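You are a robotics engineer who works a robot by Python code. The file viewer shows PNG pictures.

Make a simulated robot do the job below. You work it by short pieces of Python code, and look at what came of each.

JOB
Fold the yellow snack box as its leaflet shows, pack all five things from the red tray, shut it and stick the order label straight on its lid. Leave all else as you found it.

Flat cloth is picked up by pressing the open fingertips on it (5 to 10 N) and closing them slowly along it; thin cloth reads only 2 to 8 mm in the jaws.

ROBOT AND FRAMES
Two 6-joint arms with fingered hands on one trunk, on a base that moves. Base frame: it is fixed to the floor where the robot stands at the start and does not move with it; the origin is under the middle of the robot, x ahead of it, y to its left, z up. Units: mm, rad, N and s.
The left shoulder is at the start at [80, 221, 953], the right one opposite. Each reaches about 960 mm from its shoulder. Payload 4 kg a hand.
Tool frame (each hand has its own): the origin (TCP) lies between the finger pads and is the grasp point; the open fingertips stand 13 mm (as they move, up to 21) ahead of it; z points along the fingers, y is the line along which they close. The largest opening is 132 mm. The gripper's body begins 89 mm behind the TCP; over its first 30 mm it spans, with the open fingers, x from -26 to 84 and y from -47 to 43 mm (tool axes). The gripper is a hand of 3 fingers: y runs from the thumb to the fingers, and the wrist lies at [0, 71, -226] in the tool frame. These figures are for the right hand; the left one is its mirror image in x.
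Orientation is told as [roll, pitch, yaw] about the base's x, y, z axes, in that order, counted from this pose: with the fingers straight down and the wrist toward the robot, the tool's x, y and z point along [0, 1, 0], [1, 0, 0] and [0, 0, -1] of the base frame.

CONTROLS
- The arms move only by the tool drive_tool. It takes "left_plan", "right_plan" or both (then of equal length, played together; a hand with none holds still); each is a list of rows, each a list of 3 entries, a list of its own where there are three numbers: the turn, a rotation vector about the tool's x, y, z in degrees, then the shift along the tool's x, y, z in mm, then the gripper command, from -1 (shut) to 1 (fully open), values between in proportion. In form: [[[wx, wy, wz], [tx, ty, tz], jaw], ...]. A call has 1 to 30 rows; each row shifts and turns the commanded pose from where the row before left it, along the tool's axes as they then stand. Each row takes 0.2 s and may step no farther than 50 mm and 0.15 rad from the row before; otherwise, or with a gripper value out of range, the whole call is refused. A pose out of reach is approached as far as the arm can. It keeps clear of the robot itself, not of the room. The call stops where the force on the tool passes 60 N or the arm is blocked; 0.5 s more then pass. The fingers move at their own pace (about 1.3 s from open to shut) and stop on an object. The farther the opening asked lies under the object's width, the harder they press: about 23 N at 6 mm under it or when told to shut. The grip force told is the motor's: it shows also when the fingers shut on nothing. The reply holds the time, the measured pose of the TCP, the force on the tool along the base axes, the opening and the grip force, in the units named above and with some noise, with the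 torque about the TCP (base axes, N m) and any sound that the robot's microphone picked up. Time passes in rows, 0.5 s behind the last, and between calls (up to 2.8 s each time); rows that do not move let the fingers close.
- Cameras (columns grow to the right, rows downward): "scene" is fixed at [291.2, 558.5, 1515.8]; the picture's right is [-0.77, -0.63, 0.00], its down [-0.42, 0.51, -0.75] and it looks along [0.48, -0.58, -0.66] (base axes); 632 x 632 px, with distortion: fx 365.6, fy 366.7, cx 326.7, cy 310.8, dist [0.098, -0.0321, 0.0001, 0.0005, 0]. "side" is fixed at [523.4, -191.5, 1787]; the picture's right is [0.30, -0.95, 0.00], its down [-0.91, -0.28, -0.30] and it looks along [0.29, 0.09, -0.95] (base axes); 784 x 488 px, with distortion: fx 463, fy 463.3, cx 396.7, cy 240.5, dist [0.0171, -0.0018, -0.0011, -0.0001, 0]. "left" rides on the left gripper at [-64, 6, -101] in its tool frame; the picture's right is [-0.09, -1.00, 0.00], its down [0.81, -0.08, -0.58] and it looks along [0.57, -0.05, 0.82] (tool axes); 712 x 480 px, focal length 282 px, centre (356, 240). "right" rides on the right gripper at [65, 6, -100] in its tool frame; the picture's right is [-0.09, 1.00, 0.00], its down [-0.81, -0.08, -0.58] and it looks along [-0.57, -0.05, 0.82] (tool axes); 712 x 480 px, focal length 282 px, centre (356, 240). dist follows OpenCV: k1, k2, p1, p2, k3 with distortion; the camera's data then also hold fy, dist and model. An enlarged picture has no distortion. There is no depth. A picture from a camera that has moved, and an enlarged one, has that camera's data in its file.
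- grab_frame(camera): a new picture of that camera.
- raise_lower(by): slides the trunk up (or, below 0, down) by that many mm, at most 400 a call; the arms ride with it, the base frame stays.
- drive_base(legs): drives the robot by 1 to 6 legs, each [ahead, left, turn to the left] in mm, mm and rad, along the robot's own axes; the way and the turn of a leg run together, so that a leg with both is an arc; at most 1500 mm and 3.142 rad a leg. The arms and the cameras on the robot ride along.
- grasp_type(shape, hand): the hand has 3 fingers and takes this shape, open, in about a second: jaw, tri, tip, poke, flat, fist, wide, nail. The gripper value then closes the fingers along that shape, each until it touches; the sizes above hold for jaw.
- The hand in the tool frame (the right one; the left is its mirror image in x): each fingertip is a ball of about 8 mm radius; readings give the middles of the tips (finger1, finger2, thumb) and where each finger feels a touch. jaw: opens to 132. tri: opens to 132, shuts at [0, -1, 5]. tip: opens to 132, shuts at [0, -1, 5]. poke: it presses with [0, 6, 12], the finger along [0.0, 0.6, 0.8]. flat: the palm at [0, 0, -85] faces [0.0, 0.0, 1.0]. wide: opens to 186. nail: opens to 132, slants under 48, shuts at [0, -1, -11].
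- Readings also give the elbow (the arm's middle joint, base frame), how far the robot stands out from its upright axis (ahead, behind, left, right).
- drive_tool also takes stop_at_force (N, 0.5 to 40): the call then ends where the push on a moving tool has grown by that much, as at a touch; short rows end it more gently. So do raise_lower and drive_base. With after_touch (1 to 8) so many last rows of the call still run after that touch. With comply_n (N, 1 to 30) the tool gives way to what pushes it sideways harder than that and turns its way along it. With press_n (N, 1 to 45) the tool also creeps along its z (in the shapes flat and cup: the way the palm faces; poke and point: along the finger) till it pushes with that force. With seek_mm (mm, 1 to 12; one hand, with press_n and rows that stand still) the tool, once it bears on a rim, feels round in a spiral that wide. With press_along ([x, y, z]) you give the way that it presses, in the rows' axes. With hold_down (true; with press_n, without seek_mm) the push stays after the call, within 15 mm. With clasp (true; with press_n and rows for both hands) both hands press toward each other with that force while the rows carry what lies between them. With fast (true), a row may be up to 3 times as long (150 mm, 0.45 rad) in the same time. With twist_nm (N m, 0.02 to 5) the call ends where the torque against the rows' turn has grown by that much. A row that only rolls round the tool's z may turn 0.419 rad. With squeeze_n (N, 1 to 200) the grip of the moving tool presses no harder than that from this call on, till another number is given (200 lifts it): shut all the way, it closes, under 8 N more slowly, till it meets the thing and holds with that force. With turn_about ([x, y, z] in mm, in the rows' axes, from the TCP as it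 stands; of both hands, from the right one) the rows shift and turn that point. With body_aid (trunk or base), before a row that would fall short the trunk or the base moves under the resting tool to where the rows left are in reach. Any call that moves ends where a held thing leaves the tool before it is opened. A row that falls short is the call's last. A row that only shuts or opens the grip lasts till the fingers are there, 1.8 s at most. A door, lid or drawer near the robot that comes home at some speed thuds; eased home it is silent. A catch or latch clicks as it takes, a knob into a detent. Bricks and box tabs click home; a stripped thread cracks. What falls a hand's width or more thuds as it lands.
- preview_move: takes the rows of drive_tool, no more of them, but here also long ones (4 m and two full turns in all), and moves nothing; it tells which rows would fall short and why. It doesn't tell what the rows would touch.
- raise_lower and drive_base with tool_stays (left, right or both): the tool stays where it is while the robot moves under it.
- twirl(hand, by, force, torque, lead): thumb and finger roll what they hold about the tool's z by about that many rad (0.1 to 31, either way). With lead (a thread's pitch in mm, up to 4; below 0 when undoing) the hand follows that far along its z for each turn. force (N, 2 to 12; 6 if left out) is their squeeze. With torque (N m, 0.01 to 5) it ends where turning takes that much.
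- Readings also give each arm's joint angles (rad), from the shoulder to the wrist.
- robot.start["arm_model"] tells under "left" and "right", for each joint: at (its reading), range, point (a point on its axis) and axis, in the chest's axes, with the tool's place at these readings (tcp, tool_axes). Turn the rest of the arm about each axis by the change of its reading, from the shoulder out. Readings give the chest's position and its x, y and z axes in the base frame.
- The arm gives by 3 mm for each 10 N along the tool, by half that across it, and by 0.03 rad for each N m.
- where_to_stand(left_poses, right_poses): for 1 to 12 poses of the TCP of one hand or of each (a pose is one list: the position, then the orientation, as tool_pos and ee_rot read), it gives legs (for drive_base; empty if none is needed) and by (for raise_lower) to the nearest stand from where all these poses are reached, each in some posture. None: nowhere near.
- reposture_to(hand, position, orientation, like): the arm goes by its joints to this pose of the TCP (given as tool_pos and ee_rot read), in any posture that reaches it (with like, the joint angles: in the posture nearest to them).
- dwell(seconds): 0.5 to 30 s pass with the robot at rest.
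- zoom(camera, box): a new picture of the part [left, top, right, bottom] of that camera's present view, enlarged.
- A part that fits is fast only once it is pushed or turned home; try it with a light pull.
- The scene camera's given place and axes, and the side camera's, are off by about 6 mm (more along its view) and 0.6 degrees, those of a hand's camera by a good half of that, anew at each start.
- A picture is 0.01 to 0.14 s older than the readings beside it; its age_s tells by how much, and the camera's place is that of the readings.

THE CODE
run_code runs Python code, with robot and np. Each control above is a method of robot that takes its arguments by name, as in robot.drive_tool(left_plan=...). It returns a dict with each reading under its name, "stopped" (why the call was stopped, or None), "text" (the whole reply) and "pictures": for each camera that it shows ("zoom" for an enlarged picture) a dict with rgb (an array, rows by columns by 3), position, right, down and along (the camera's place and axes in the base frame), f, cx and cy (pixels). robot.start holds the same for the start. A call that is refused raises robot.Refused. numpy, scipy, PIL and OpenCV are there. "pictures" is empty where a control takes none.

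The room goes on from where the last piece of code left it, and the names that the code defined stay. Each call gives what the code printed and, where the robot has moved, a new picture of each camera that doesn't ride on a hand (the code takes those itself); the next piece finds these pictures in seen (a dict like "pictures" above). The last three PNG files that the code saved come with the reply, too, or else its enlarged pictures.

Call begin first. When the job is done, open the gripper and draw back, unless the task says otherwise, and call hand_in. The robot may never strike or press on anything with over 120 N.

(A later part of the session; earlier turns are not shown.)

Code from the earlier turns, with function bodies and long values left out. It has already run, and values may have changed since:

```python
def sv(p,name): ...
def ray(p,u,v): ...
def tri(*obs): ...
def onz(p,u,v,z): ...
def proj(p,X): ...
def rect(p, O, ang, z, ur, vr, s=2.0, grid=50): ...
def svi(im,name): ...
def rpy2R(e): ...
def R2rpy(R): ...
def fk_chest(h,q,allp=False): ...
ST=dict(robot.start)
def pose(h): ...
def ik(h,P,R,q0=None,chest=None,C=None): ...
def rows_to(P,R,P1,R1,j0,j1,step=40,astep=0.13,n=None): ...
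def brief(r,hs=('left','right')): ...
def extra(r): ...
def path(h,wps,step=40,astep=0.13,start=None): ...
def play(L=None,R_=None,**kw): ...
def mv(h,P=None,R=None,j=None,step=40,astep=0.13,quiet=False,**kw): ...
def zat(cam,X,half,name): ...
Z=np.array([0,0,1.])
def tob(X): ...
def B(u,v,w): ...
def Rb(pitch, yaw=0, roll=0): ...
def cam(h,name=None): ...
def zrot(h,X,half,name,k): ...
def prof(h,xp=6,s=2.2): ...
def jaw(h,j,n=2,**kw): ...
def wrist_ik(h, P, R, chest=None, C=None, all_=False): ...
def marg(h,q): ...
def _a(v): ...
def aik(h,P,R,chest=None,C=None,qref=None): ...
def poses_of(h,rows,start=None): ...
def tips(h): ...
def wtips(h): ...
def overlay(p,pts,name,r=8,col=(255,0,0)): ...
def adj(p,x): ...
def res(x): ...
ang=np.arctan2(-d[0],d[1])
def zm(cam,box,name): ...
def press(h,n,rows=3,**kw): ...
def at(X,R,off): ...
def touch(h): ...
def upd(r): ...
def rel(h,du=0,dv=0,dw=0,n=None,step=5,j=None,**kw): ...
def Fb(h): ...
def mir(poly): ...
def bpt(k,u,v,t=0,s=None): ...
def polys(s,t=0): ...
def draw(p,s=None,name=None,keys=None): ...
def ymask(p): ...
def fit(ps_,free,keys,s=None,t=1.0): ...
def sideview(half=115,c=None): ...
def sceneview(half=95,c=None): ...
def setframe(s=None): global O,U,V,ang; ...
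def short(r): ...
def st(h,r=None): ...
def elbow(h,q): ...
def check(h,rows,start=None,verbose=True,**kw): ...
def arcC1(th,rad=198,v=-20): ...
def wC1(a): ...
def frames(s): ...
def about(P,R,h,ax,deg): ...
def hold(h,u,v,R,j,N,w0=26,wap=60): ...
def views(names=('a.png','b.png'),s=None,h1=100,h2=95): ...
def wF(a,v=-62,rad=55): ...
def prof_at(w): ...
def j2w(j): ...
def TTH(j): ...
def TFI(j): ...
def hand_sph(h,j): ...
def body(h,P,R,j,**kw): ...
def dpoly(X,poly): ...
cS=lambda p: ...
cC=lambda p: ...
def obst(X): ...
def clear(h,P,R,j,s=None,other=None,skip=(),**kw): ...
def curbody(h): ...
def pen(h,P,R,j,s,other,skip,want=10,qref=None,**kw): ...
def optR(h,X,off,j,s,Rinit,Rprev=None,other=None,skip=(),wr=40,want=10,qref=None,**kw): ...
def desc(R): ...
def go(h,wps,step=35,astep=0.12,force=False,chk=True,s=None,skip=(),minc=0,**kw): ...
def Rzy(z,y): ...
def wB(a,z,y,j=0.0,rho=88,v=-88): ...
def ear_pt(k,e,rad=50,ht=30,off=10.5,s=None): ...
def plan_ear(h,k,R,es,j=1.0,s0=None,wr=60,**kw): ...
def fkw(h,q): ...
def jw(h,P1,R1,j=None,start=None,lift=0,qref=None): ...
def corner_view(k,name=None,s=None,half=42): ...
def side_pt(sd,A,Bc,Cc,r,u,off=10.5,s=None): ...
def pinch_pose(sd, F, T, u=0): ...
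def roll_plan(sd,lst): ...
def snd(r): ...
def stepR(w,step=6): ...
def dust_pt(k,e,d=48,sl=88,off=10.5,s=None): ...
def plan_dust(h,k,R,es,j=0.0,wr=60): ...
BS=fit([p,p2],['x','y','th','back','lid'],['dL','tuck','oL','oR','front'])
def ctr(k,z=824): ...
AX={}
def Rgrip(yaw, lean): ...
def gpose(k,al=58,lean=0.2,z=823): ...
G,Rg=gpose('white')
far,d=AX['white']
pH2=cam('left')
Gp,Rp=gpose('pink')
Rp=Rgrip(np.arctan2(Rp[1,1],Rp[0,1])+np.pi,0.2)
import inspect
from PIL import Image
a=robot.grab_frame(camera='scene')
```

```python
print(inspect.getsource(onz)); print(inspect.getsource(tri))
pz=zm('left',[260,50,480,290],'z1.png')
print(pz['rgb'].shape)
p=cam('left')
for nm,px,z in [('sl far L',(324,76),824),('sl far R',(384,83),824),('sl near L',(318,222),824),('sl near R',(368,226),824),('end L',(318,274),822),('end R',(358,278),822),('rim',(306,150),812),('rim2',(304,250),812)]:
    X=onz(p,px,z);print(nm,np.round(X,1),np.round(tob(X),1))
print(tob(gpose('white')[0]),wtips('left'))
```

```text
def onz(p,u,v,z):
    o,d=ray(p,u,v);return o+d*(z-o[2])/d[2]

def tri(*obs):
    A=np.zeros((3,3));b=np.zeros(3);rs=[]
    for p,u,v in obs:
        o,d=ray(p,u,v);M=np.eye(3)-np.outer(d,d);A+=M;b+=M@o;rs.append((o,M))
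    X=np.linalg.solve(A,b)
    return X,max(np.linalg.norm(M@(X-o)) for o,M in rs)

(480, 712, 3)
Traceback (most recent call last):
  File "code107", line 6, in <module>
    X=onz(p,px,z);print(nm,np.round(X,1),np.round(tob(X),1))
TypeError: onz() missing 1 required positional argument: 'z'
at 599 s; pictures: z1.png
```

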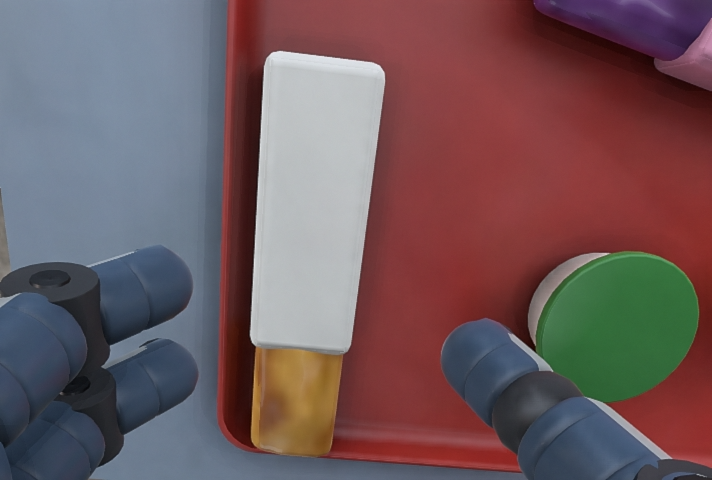

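```python
for nm,px,z in [('sl far L',(266,52),822),('sl far R',(386,66),822),('sl near L',(250,345),822),('sl near R',(351,352),822),('end L',(251,450),820),('end R',(332,457),820),('rim',(227,100),812),('rim2',(220,400),812),('rimf',(400,468),812)]:
    X=onz(pz,*px,z);print(nm,np.round(X,1),np.round(tob(X),1))
print(tob(gpose('white')[0]),[tob(x) for x in wtips('left')] if not isinstance(wtips('left'),dict) else wtips('left'))
print(TTH(-0.15),TFI(-0.15),TTH(-0.5),TFI(-0.5))
```

```text
sl far L [739.8 590.6 822. ] [ 33.4 689.6  21. ]
sl far R [746.7 559.  822. ] [ 33.4 657.3  21. ]
sl near L [658.1 573.5 822. ] [-50.1 690.2  21. ]
sl near R [665.8 541.3 822. ] [-49.5 657.2  21. ]
end L [618.8 563.  820. ] [-90.8 688.3  19. ]
end R [624.6 534.3 820. ] [-91.2 659.1  19. ]
rim [725.5 599.2 812. ] [ 21.2 701.   11. ]
rim2 [630.7 578.4 812. ] [-75.9 700.9  11. ]
rimf [623.  506.2 812. ] [-98.7 632.   11. ]
[-27.04 668.74  22.  ] [array([-14.64, 704.2 ,  78.54]), array([-38.87, 703.61,  73.73]), array([-26.98, 631.2 ,  77.37])]
[  0.   -37.68   4.  ] [ 0.   36.42  5.  ] [  0.   -26.48   4.  ] [ 0.   24.52  5.  ]
at 599 s; pictures: none, as the robot has not moved
```

```python
for nm,px,z in [('g left',(538,335),824),('g right',(698,315),824),('g far',(630,252),824),('g near',(603,403),824)]:
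    X=onz(pz,*px,z);print(nm,np.round(tob(X),1))
Rw=Rgrip(ang+np.pi/2,0.2)
def low(h): 
    return [np.round(tob(x),1).tolist() for x in wtips(h)]
r=go('left',[(B(-24,673.6,50),Rw,-0.28)],chk=False)
print(low('left'))
r=mv('left',B(-24,673.6,28.5),Rw,-0.28,step=3,stop_at_force=2.5);print(low('left'),touch('left'))
p=cam('left','l.png')
```

```text
g left [-37.4 597.8  23. ]
g right [-26.  548.2  23. ]
g far [ -8.6 576.4  23. ]
g near [-59.4 569.4  23. ]
l tcp [-22.9 675.2  51.7] w 47.8 F [-0.4 -0.  -0.3] touch [] 
   margin 0.19 None
[[-10.6, 707.3, 49.9], [-32.9, 706.0, 44.5], [-21.9, 642.2, 47.9]]
L [689.4 563.7 827.6] rot [-0.2  -0.    1.78] F [-0.4  0.3  0.2] w 48.4 g 0.1 q [ 1.09  0.29  0.    1.02  0.57 -1.76  0.59]
stopped: None | left joints allow a turn about the tool's z of: [3.84, -2.269]
[[-9.4, 706.1, 24.8], [-31.7, 704.8, 19.4], [-20.6, 641.0, 22.8]] []
at 603 s; pictures: scene, side, l.png
```

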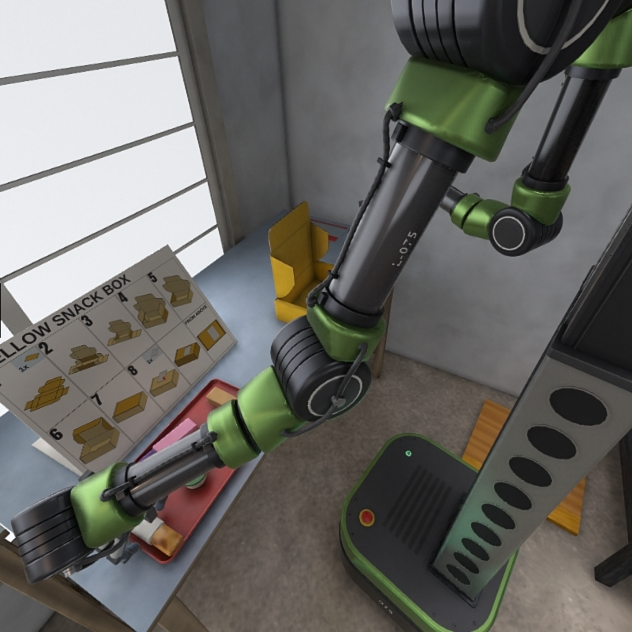

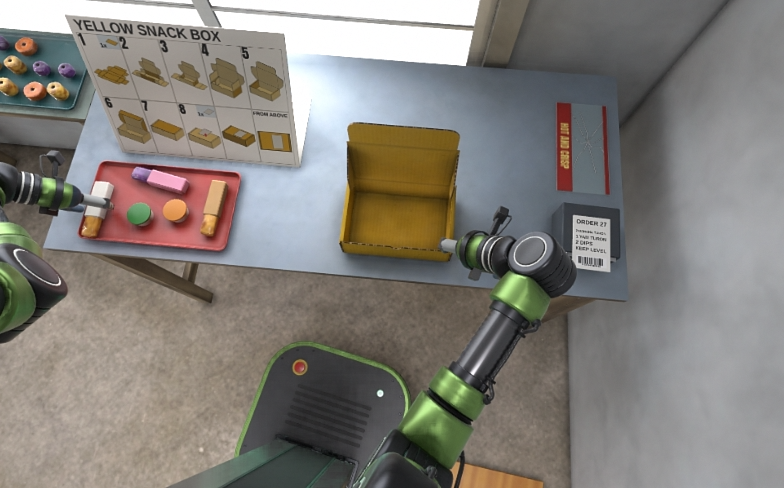

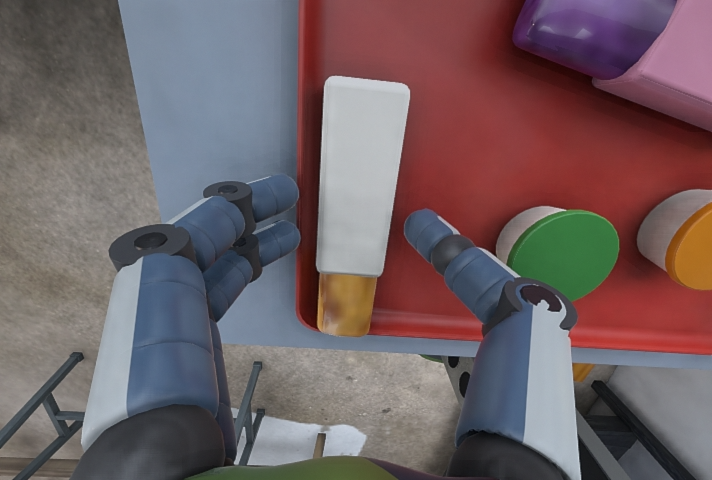

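```python
for a,b in [((266,52),(326,77)),((386,66),(410,86)),((250,345),(317,271)),((351,352),(382,276))]:
    X,e=tri((pz,*a),(p,*b));print(np.round(tob(X),1),round(e,2))
r=mv('left',B(-24,650,29.5),Rw,-0.33,step=3,stop_at_force=3);print(low('left'),touch('left'))
p=cam('left','l.png')
```

```text
[ 40.8 695.8 -49.9] 0.07
[ 34.2 656.2  10.9] 0.19
[-50.3 690.4  20.3] 0.09
[-49.2 657.9  22.5] 0.67
L [690.  537.8 833.4] rot [-0.19  0.    1.79] F [ 0.5 -0.8  0.1] w 43.8 g 0.0 q [ 1.06  0.22  0.    1.13  0.58 -1.78  0.65]
stopped: None | left joints allow a turn about the tool's z of: [3.84, -2.269]
[[-13.8, 678.8, 30.2], [-36.7, 678.8, 25.6], [-25.1, 617.5, 28.4]] []
at 605 s; pictures: scene, side, l.png
```

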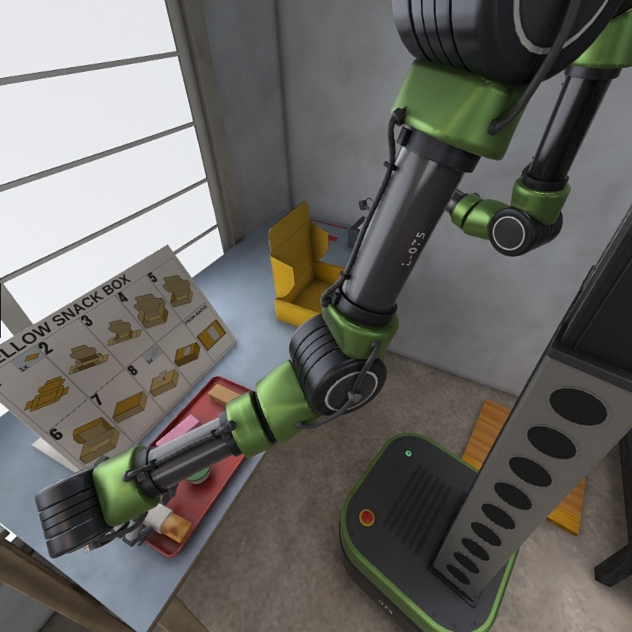

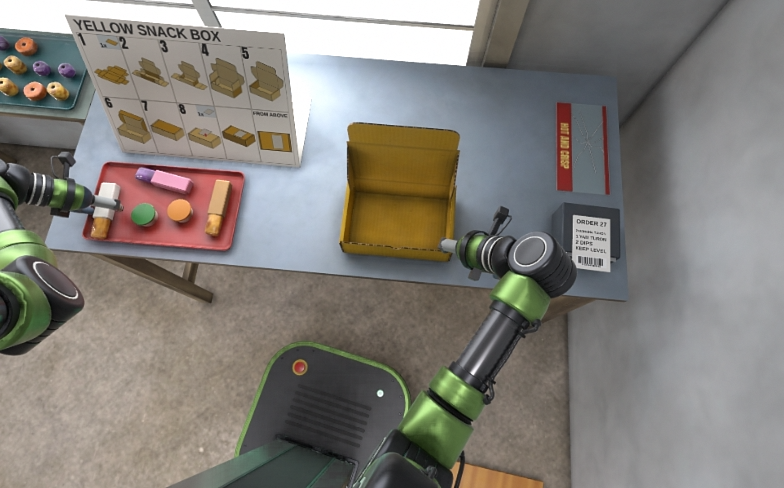

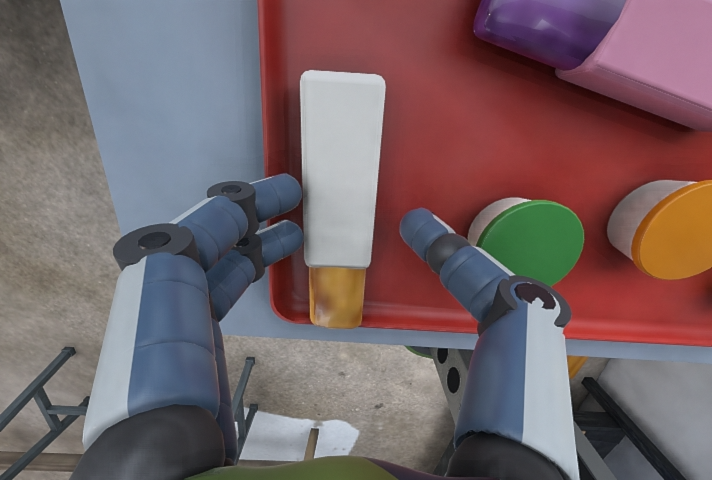

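```python
r=robot.dwell(seconds=0.5);upd(r);print(tob(pose('left')[0]),low('left'))
p=cam('left')
for nm,px,z in [('sl far L',(301,71),822),('sl far R',(386,77),822),('sl near L',(304,264),822),('sl near R',(372,267),822),('rim',(263,100),812),('rim2',(271,270),812),('rimin',(281,270),803),('g left',(479,240),824)]:
    X=onz(p,*px,z);print(nm,np.round(tob(X),1))
pz2=zm('left',[230,150,450,340],'z1.png')
```

```text
[-26.73 648.61  32.3 ] [[-14.0, 678.9, 30.1], [-36.9, 678.8, 25.5], [-25.2, 617.5, 28.3]]
sl far L [ 29.8 674.3  21. ]
sl far R [ 31.1 642.4  21. ]
sl near L [-52.3 671.3  21. ]
sl near R [-51.  637.7  21. ]
rim [ 18.8 691.5  11. ]
rim2 [-63.1 690.1  11. ]
rimin [-68.1 686.8   2. ]
g left [-31.  589.4  23. ]
at 606 s; pictures: scene, side, z1.png
```

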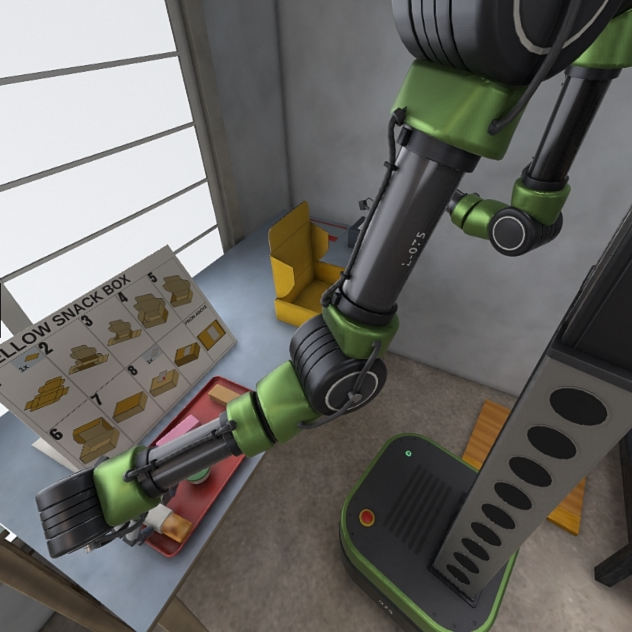

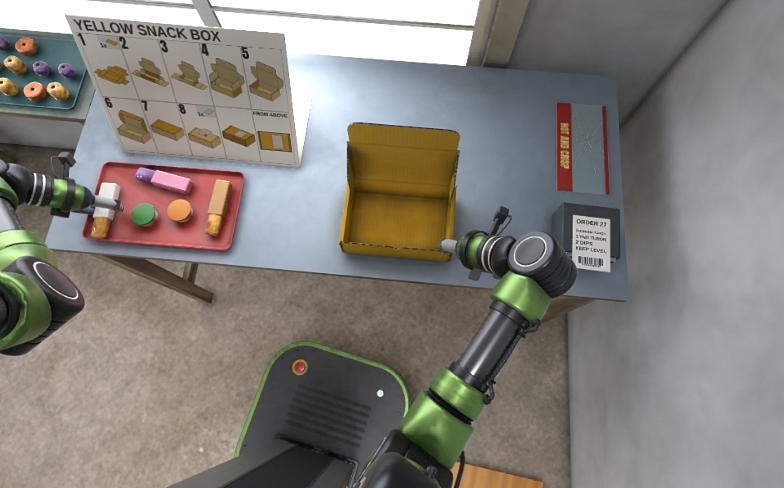

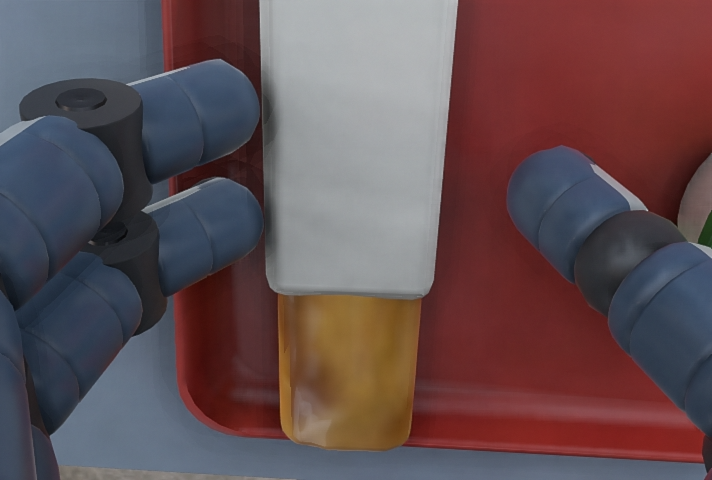

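```python
r=rel('left',dw=-12.5,step=2.5,stop_at_force=2.5);st('left',r);print(low('left'))
r=rel('left',dv=5,n=3,j=-0.48,squeeze_n=10);st('left',r)
r=jaw('left',-1,3);st('left',r);print(low('left'))
r=rel('left',dw=30,step=8);st('left',r)
r=upd(robot.dwell(seconds=0.6));st('left',r)
p=cam('left','l.png')
```

```text
l tcp [-26.5 648.3  20.8] w 43.8 F [-0.2  1.1  0.9] touch [None, [-37.9, 687.4, 13.6], None] 
[[-13.8, 678.6, 18.6], [-36.7, 678.5, 14.0], [-25.0, 617.2, 16.8]]
l tcp [-26.5 652.5  20.8] w 33.3 F [-0.3  0.5  1.4] touch [[-13.7, 670.9, 18.0], [-36.1, 669.6, 13.5], [-25.8, 636.2, 18.2]] 
l tcp [-26.6 652.3  20.3] w 32.2 F [-0.2  0.   0.3] touch [[-13.9, 670.2, 17.7], [-37.1, 669.1, 13.3], [-25.6, 636.4, 17.7]] 
[[-13.7, 676.3, 16.9], [-37.9, 675.3, 13.0], [-25.8, 630.1, 16.9]]
l tcp [-27.  654.3  47.6] w 32.2 F [-0.2  0.  -0.6] touch [[-14.0, 672.6, 44.3], [-36.6, 671.5, 40.8], [-26.4, 638.4, 44.0]] 
l tcp [-26.8 654.   47.8] w 32.2 F [-0.3 -0.1 -0.1] touch [[-14.6, 672.3, 45.3], [-36.2, 670.7, 41.2], [-26.3, 638.4, 44.6]]
at 611 s; pictures: scene, side, l.png
```

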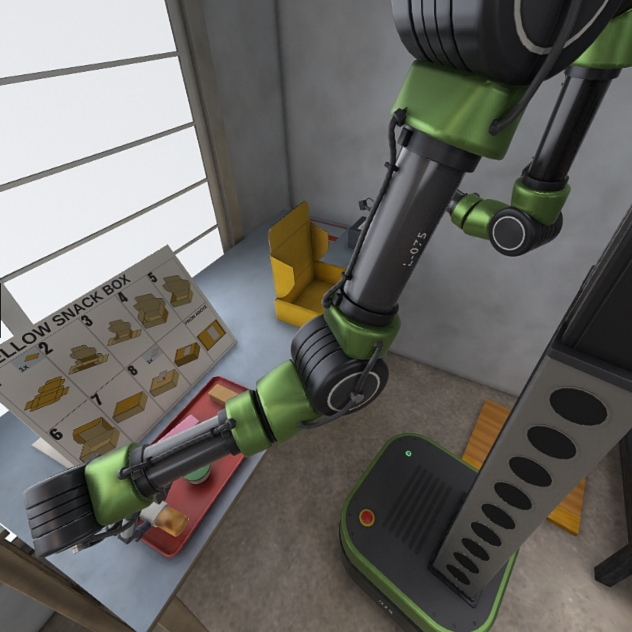

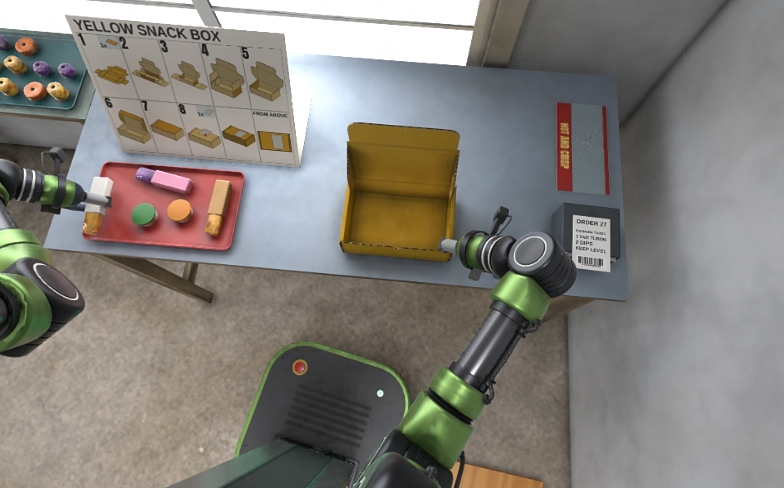

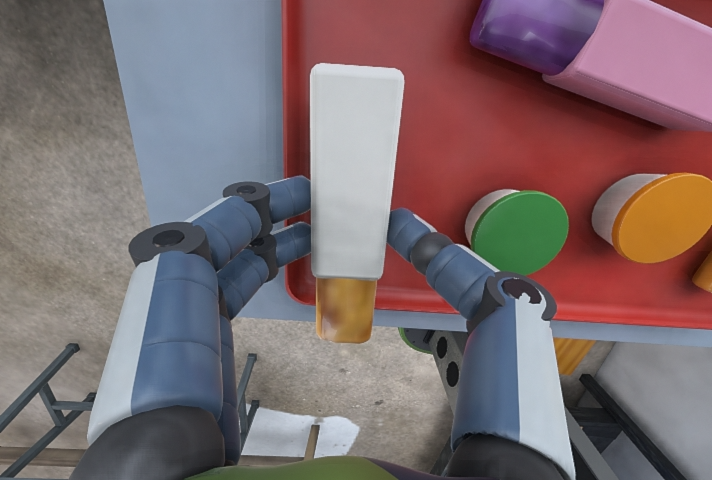

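```python
P,R=pose('left');wt=tob(P)[2]+2.5
for nm,px in [('far',(357,65)),('near',(345,343)),('fl',(311,68)),('fr',(404,72)),('nl',(311,275)),('nr',(384,277))]:
    X=onz(p,*px,801+wt-2);print(nm,np.round(tob(X)-tob(P),1))
Pr,Rr=pose('right')
r=go('right',[(B(-110,-240,150),Rr,0.0)])
r=go('left',[(B(-40,640,140),Rw,-1),(B(-85,500,140),),(B(-85,-20,140),),(B(5,-36,125),)],step=35)
print(low('left'))
p=cam('left','l.png')
```

```text
far [60.6  4.9  0.5]
near [-64.   -1.3   0.5]
fl [58.1 20.5  0.5]
fr [ 60.2 -11.6   0.5]
nl [-24.3  17.8   0.5]
nr [-22.5 -16.1   0.5]
r tcp [-109.6 -238.9  151.2] w 64.5 F [0.1 0.2 0.2] touch [] 
   margin 0.14 ((59.5, 'ttip', 'oR'), 0, 3)
left margin -0.06 jump 0.15 elbow 173 (2, [1.07, 0.13, 0.0, 1.56, 0.65, -2.06, 0.85])
Traceback (most recent call last):
  File "code113", line 6, in <module>
    r=go('left',[(B(-40,640,140),Rw,-1),(B(-85,500,140),),(B(-85,-20,140),),(B(5,-36,125),)],step=35)
  File "code46", line 11, in go
    check(h,rows);raise Exception(f'not run: margin {m} worst {worst}')
                  ^^^^^^^^^^^^^^^^^^^^^^^^^^^^^^^^^^^^^^^^^^^^^^^^^^^^^
Exception: not run: margin -0.05654478949404762 worst ((7.4, 'cam', 'tuck'), 25, 26)
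at 612 s; pictures: scene, side
```

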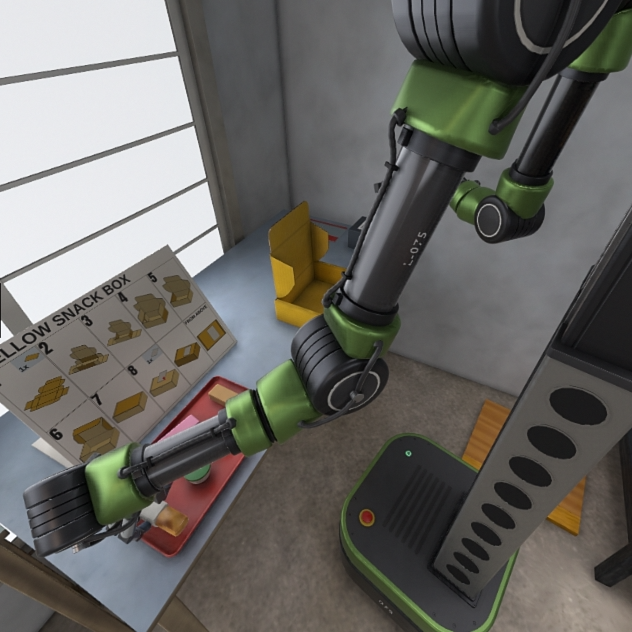

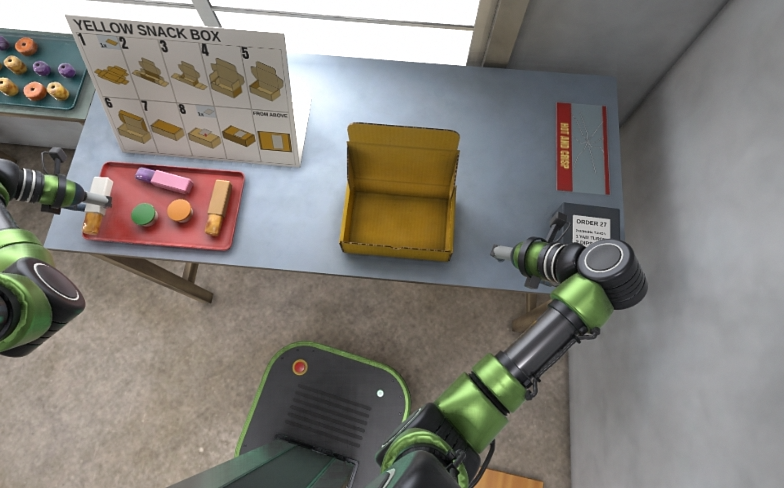

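```python
yw=ang+np.pi/2-np.radians(2.0)
Rt=Rgrip(yw,0.36);Rp=Rgrip(yw,0.22)
r=go('left',[(B(-35,640,100),Rgrip(yw,0.3),-1),(B(-85,450,125),Rt),(B(-85,250,140),),(B(-85,-20,140),),(B(2,-36,120),Rgrip(yw,0.25))],step=35)
print(low('left'))
for u,w in [(4,100),(6,70),(8,45),(8,22)]:
    print(u,w,clear('left',B(u,-38,w),Rp,-0.5)[:3],clear('left',B(u,-38,w),Rp,-0.3)[:3])
p=cam('left','l.png')
```

```text
left margin 0.06 jump 0.16 elbow 149 (1, [1.09, 0.11, 0.0, 1.45, 0.66, -1.95, 0.67])
Traceback (most recent call last):
  File "code114", line 3, in <module>
    r=go('left',[(B(-35,640,100),Rgrip(yw,0.3),-1),(B(-85,450,125),Rt),(B(-85,250,140),),(B(-85,-20,140),),(B(2,-36,120),Rgrip(yw,0.25))],step=35)
  File "code46", line 11, in go
    check(h,rows);raise Exception(f'not run: margin {m} worst {worst}')
                  ^^^^^^^^^^^^^^^^^^^^^^^^^^^^^^^^^^^^^^^^^^^^^^^^^^^^^
Exception: not run: margin -1 worst ((16.1, 'cam', 'tuck'), 24, 25)
at 612 s; pictures: none, as the robot has not moved
```

```python
wps=[(B(-35,640,100),Rgrip(yw,0.3),-1),(B(-85,450,125),Rt),(B(-85,250,140),),(B(-85,-20,140),),(B(2,-36,120),Rgrip(yw,0.25))]
rows=path('left',wps,35,0.12)
q=np.array(ST['left_joint angles'])
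for i,(P,R,j) in enumerate(poses_of('left',rows)):
    q=aik('left',P,R,qref=q)
    if i%2==0: print(i,tob(P).round(0),q.round(2),elbow('left',q).round(0))
print(robot.preview_move(left_plan=rows)['text'])
```

```text
0 [-31. 647.  74.] [ 1.08  0.16  0.    1.32  0.62 -1.89  0.67] [ 124.  307. -363.]
2 [-43. 608. 104.] [ 1.06  0.03  0.    1.56  0.68 -1.94  0.71] [ 102.  263. -373.]
4 [-60. 545. 112.] [ 0.99 -0.13  0.    1.75  0.72 -1.91  0.78] [  71.  210. -376.]
6 [-77. 482. 121.] [ 0.88 -0.29  0.    1.91  0.75 -1.82  0.86] [  33.  167. -370.]
8 [-85. 417. 127.] [ 0.68 -0.41  0.    2.01  0.77 -1.67  0.98] [ -11.  149. -359.]
10 [-85. 350. 132.] [ 0.39 -0.47  0.    2.06  0.76 -1.47  1.19] [ -47.  169. -352.]
12 [-85. 283. 137.] [ 0.07 -0.47  0.    2.08  0.7  -1.26  1.44] [ -59.  211. -351.]
14 [-85. 216. 140.] [-0.23 -0.42  0.    2.06  0.58 -1.1   1.72] [ -38.  248. -358.]
16 [-85. 149. 140.] [-0.46 -0.32  0.    1.99  0.43 -1.01  1.97] [   3.  258. -367.]
18 [-85.  81. 140.] [-0.64 -0.2   0.    1.88  0.31 -0.97  2.17] [  48.  243. -375.]
20 [-85.  14. 140.] [-0.76 -0.06  0.    1.75  0.21 -0.94  2.32] [  90.  210. -376.]
22 [-56. -25. 133.] [-0.74  0.08  0.    1.57  0.25 -0.94  2.29] [ 129.  174. -370.]
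24 [  2. -36. 120.] [-0.63  0.24  0.    1.35  0.39 -0.95  2.16] [ 180.  147. -354.]
left hand would fall short: row 10, 11, 12, 13, 14, 15, 16, 17, 18, 19, 20, 21, 22 (row 10: the arm would meet the robot's body; short by 30.0 mm and 0.0 rad; another posture of the arm reaches the last pose; with body_aid the robot looks for a place from which the rows are in reach)
left fingertips at the last pose, as now bent (base frame): [[870.0, -100.0, 920.0], [847.0, -105.0, 914.0], [866.0, -148.0, 919.0]]
at 612 s; pictures: scene, side
```

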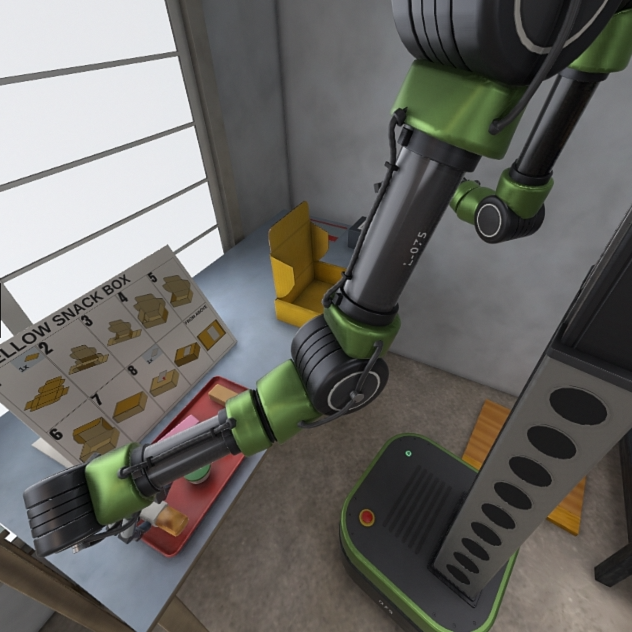

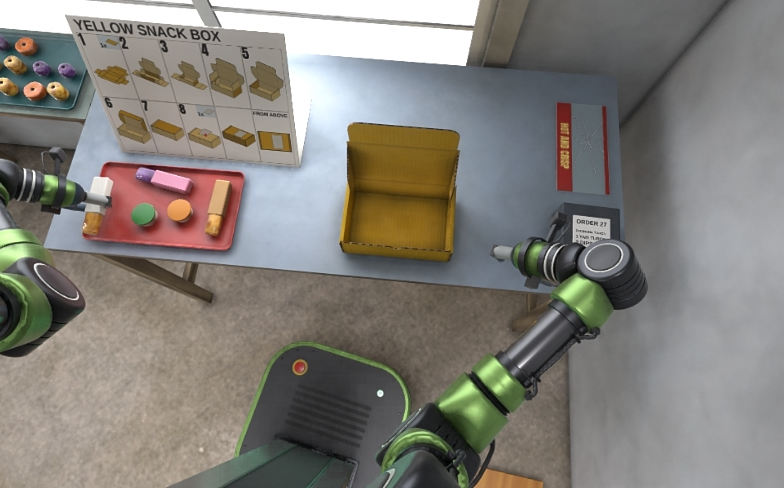

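```python
def tryp(h,wps,step=35,v=False):
    rows=path(h,wps,step,0.12);q=np.array(ST[h+'_joint angles']);oth=curbody('left' if h=='right' else 'right');wc=(999,);em=999;mm=9
    for i,(P,R,j) in enumerate(poses_of(h,rows)):
        q=aik(h,P,R,qref=q)
        if q is None: print('no ik',i);break
        e=elbow(h,q);em=min(em,np.hypot(max(e[0]+20,0),abs(e[1])));mm=min(mm,marg(h,q))
        c=clear(h,P,R,j,other=oth)[0]
        if c[0]<wc[0]: wc=c+(i,)
        if v and i%2==0: print(i,tob(P).round(0),q.round(2),e.round(0),c)
    t=robot.preview_move(**{h+'_plan':rows[:30]})['text'].split('\n')[0]
    print(len(rows),'marg %.2f elbow %.0f'%(mm,em),wc,t[:200])
for u1,w1,ln in [(0,100,0.2),(15,110,0.22),(30,110,0.25)]:
    tryp('left',[(B(-15,620,85),Rgrip(yw,0.25),-1),(B(u1,480,w1),Rgrip(yw,ln)),(B(u1,300,w1+10),Rgrip(yw,0.15)),(B(-65,190,130),),(B(-65,20,130),),(B(2,-36,120),Rgrip(yw,0.25))])
```

```text
25 marg 0.12 elbow 230 (16.1, 'cam', 'tuck', 24) every row is in reach
25 marg 0.12 elbow 232 (16.1, 'cam', 'tuck', 24) every row is in reach
26 marg 0.12 elbow 233 (16.1, 'cam', 'tuck', 25) every row is in reach
at 612 s; pictures: scene, side
```

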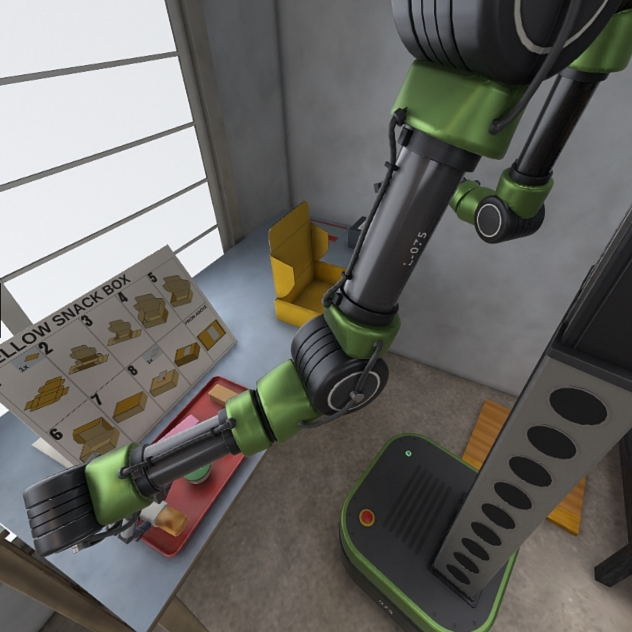

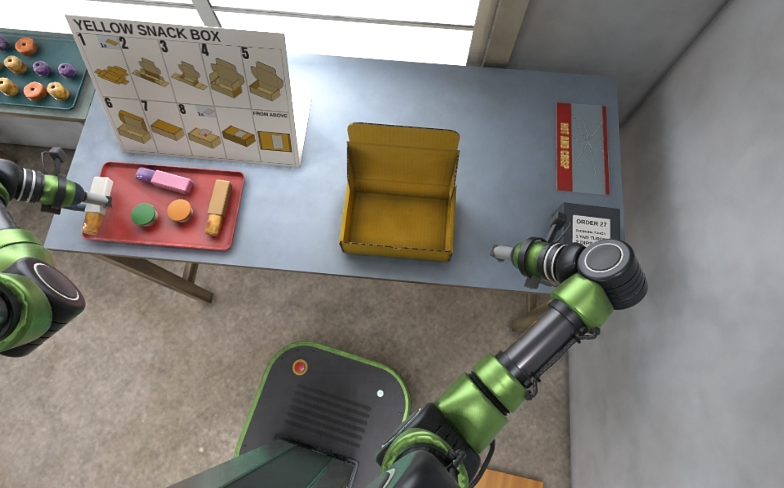

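```python
r=go('left',[(B(-15,620,85),Rgrip(yw,0.25),-1),(B(0,480,100),Rgrip(yw,0.2)),(B(0,310,110),Rgrip(yw,0.15)),(B(-75,200,130),),(B(-75,10,130),),(B(-30,-36,125),Rgrip(yw,0.22)),(B(0,-36,115),Rgrip(yw,0.23))])
print(low('left'))
for u,w in [(4,100),(6,70),(8,45),(8,22)]:
    print(u,w,clear('left',B(u,-38,w),Rp,-0.5)[:3],clear('left',B(u,-38,w),Rp,-0.3)[:3])
p=cam('left','l.png')
draw(p,None,'l2.png')
```

```text
l tcp [ -3.9 -36.2 114.9] w 32.2 F [-0.4 -0.2 -0.4] touch [[9.6, -18.9, 112.2], [-12.3, -18.9, 107.5], [-4.9, -51.3, 112.0]] 
   margin 0.12 ((15.6, 'cam', 'tuck'), 24, 25)
[[10.1, -12.9, 112.1], [-14.0, -12.7, 107.3], [-4.1, -58.4, 111.4]]
4 100 [(9.0, 'tprox', 'dR'), (10.0, 'cam', 'tuck'), (10.0, 'tmid', 'dR')] [(7.8, 'tprox', 'dR'), (8.8, 'tmid', 'dR'), (10.0, 'cam', 'tuck')]
6 70 [(7.2, 'cam', 'lid'), (19.1, 'cam', 'tuck'), (19.2, 'tprox', 'dR')] [(7.2, 'cam', 'lid'), (17.6, 'tprox', 'dR'), (18.5, 'tmid', 'iR')]
8 45 [(4.5, 'cam', 'lid'), (5.8, 'tprox', 'iR'), (5.8, 'tprox', 'sR')] [(3.4, 'tprox', 'iR'), (3.4, 'tprox', 'sR'), (4.4, 'tmid', 'iR')]
8 22 [(3.5, 'ftip', 'base'), (3.9, 'cam', 'lid'), (4.9, 'tprox', 'iR')] [(1.6, 'tprox', 'iR'), (2.6, 'tmid', 'iR'), (3.5, 'ftip', 'base')]
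at 618 s; pictures: scene, side, l.png, l2.png
```

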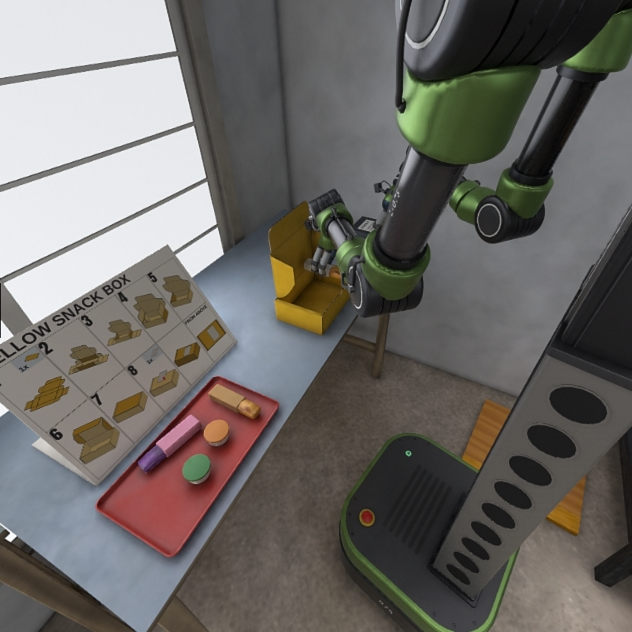

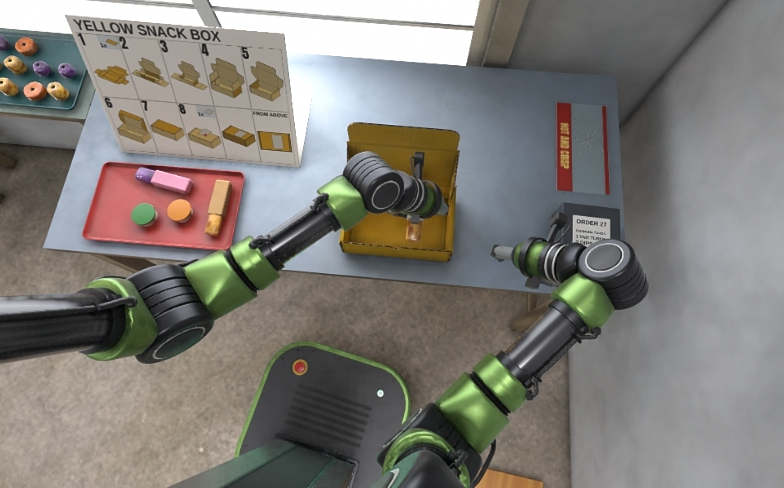

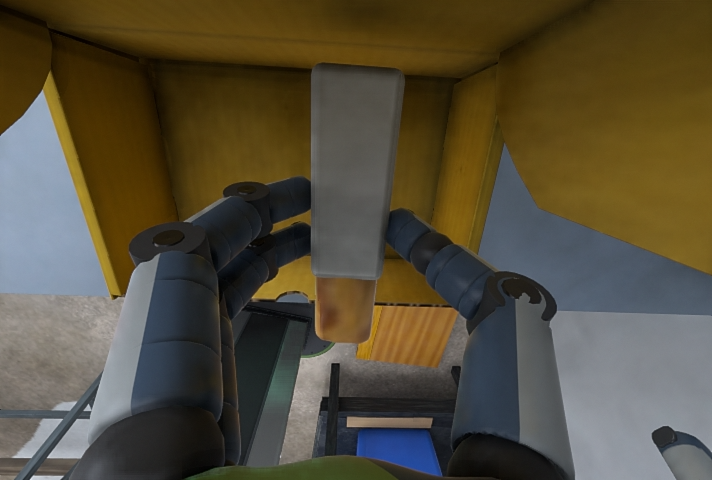

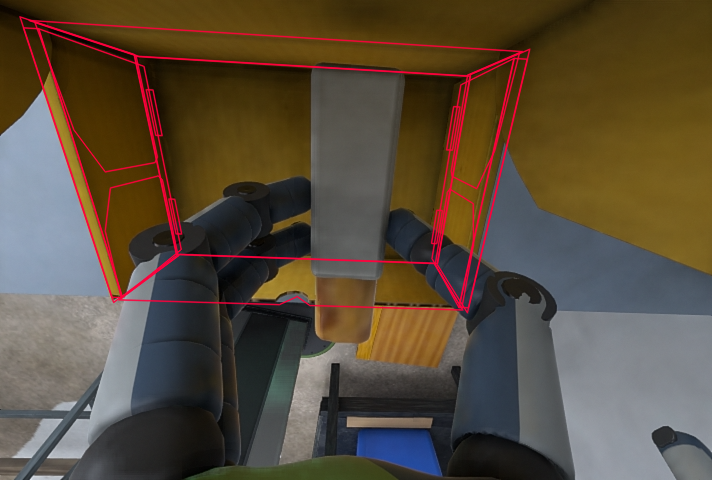

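```python
r=go('left',[(B(3,-35,100),Rgrip(yw,0.23)),(B(4,-35,60),)],step=15)
p=cam('left','l.png')
r=mv('left',B(6,-35,30),Rgrip(yw,0.22),step=6,stop_at_force=2,quiet=True);st('left',r)
p=cam('left','l2.png')
```

```text
l tcp [  7.8 -35.6  62. ] w 32.2 F [ 0.3 -0.6 -0.9] touch [[20.6, -19.0, 59.4], [-1.5, -18.3, 55.4], [8.3, -50.6, 59.6]] 
   margin 0.87 ((10.1, 'cam', 'lid'), 4, 5)
l tcp [  4.1 -35.6  27.1] w 32.2 F [-0.1 -0.7 -0.7] touch [[17.1, -18.1, 25.4], [-4.6, -18.2, 19.8], [4.7, -50.1, 24.0]]
at 622 s; pictures: scene, side, l.png, l2.png
```

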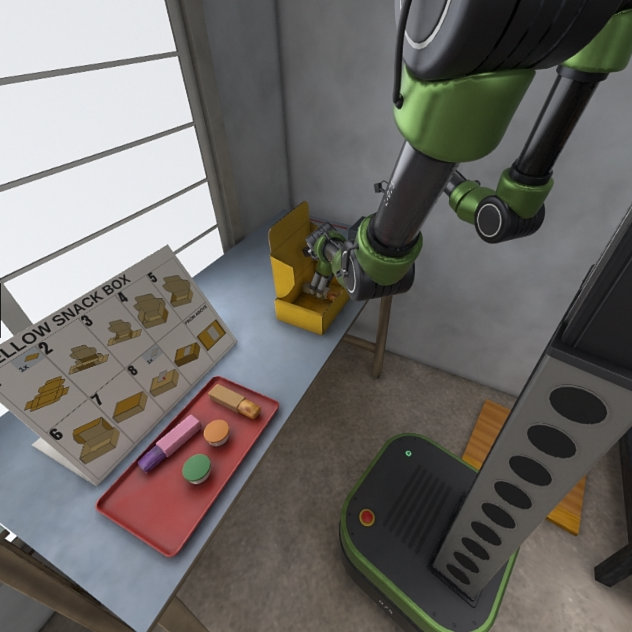

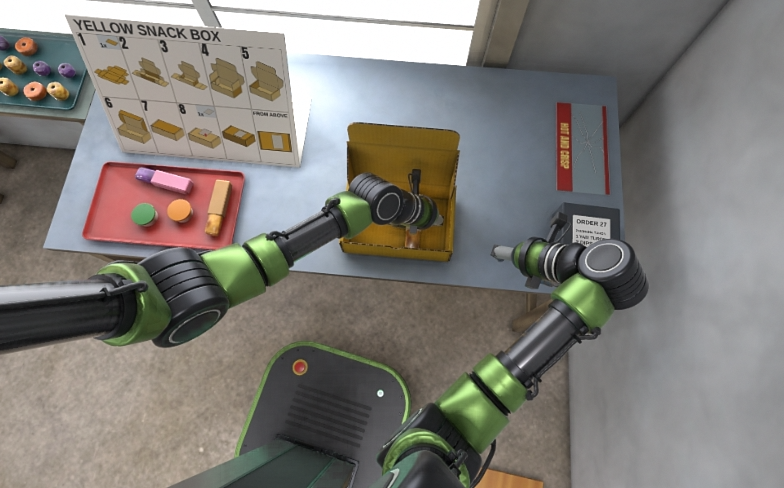

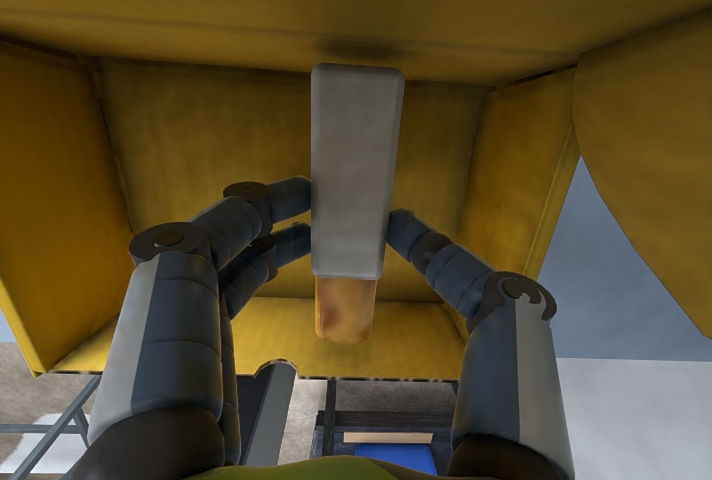

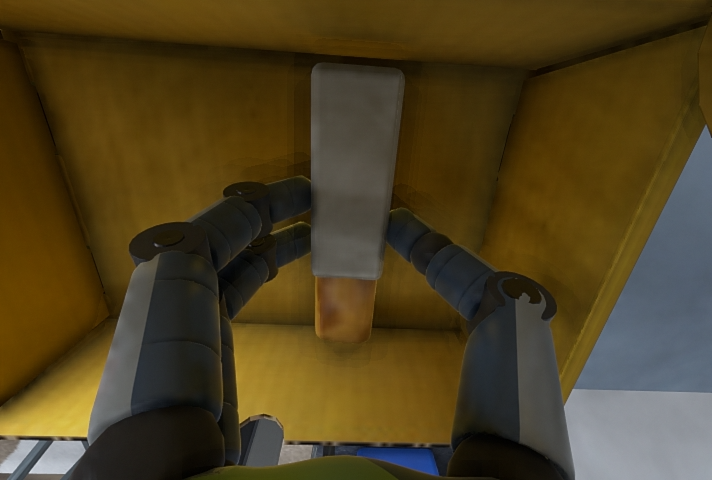

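```python
def settle(h=None):
    r=upd(robot.dwell(seconds=0.5))
    if h: st(h,r)
    return r
settle('left')
P=tob(pose('left')[0])
r=mv('left',B(6,-36,P[2]-12),None,step=1.5,stop_at_force=1.5,quiet=True);st('left',r)
r=jaw('left',-0.38,3);st('left',r)
p=cam('left','l.png')
r=rel('left',du=-2,dv=1.5,dw=30,step=8);st('left',r)
r=go('left',[(B(-5,-25,120),None,None)],step=20)
p=cam('left','l2.png')
```

```text
l tcp [  3.9 -35.5  26.8] w 32.2 F [ 0.  -0.4 -0.6] touch [[17.3, -17.3, 25.1], [-4.5, -18.9, 19.8], [3.6, -50.7, 23.7]] 
l tcp [  5.8 -37.1  19.2] w 32.2 F [ 0.3  0.3 -0.1] touch [[19.7, -19.3, 16.4], [-3.3, -19.7, 12.0], [5.4, -52.7, 15.9]] stopped in row 9 (left hand): the force on the tool changed by as much
l tcp [  5.7 -36.9  19.1] w 41.6 F [0.4 0.  0.2] touch [] 
l tcp [  4.4 -32.7  48.9] w 41.6 F [0.2 0.1 0.5] touch [] 
l tcp [ -7.8 -26.5 118.3] w 41.6 F [-0.3  0.5 -0.6] touch [] 
   margin 0.85 ((11.1, 'cam', 'lid'), 0, 4)
at 629 s; pictures: scene, side, l.png, l2.png
```

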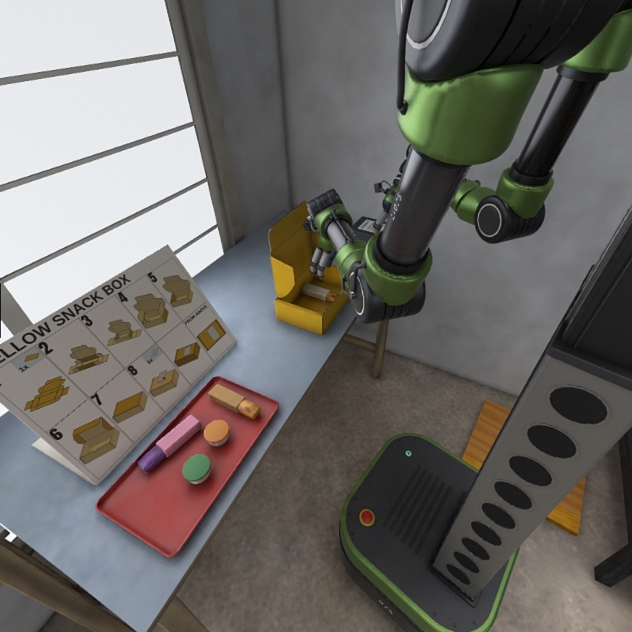

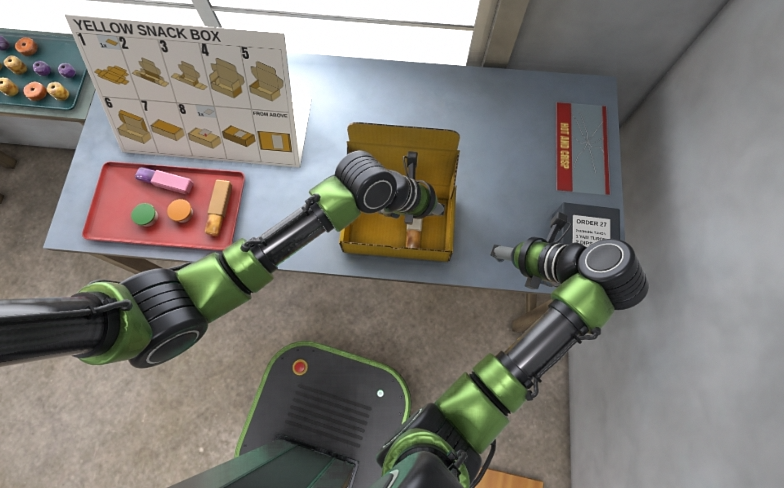

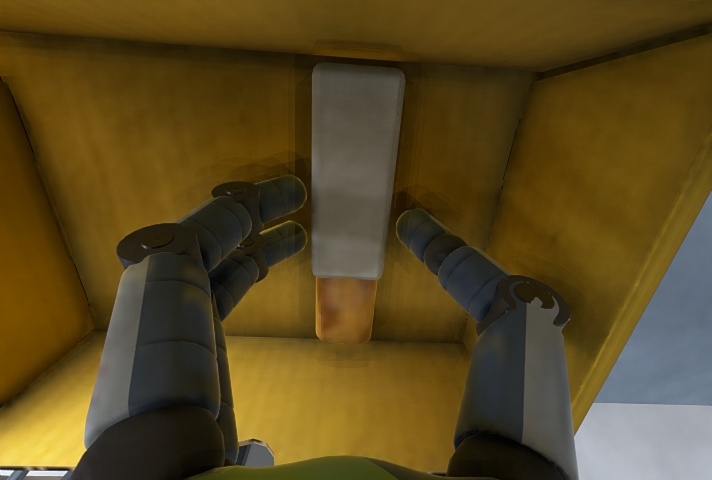

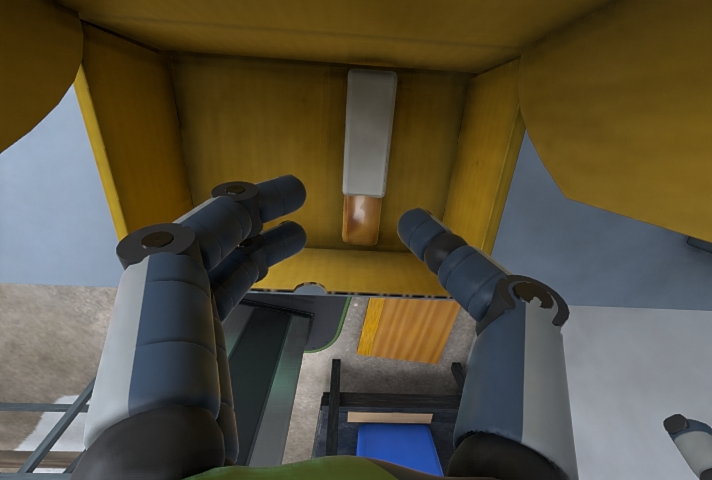

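```python
r=go('left',[(B(-75,10,130),Rgrip(yw,0.15),-0.1),(B(-75,200,130),),(B(-20,330,125),Rgrip(yw,0.15))])
r=upd(robot.grasp_type(shape='flat',hand='right'));print(r['text'][:900]);print(tips('right'))
p=cam('right','r.png')
```

```text
l tcp [-18.5 330.7 127.3] w 58.7 F [ 0.3 -0.2 -0.2] touch [] 
   margin 0.41 ((39.5, 'ftip', 'front'), 1, 14)
time_s: 633.1
left_tool_pos: [765.7, 228.8, 928.3]
left_ee_rot: [-0.153, 0.002, 1.743]
left_force: [-0.5, -1.3, 0.3]
left_wrist_torque: [-0.01, 0.01, 0.03]
left_width: 58.7
left_finger_force: 0.0
left_shape: jaw
left_fingertips: [[-12.9, 36.2, 5.5], [12.0, 37.1, 5.4], [0.0, -38.9, 4.2]]
left_joint angles: [0.269, -0.178, 0.0, 1.864, 0.712, -1.607, 1.47]
left_elbow: [385.2, 204.3, 1149.6]
right_tool_pos: [796.7, -346.9, 951.5]
right_ee_rot: [0.187, 0.051, -1.637]
right_force: [-0.8, 0.6, -0.3]
right_wrist_torque: [0.02, -0.02, -0.01]
right_width: 0.0
right_finger_force: 0.0
right_shape: flat
right_fingertips: [[12.3, 24.0, 15.9], [-11.7, 25.2, 15.5], [-0.1, 21.9, 0.8]]
right_joint angles: [0.534, 0.003, 0.0, 1.738, 0.782, -1.869, 1.237]
right_elbow: [453.5, -249.7, 1148.1]
trunk travel left (down, up): [-777.0, 63.0]
robot x, y, heading: [337.0, -15.7, 0.009]
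stands out: [523.0, 290.0, 36
[[-102.54 -265.12  135.96]
 [-125.55 -259.52  131.83]
 [-116.54 -259.57  148.58]]
at 633 s; pictures: scene, side, r.png
```

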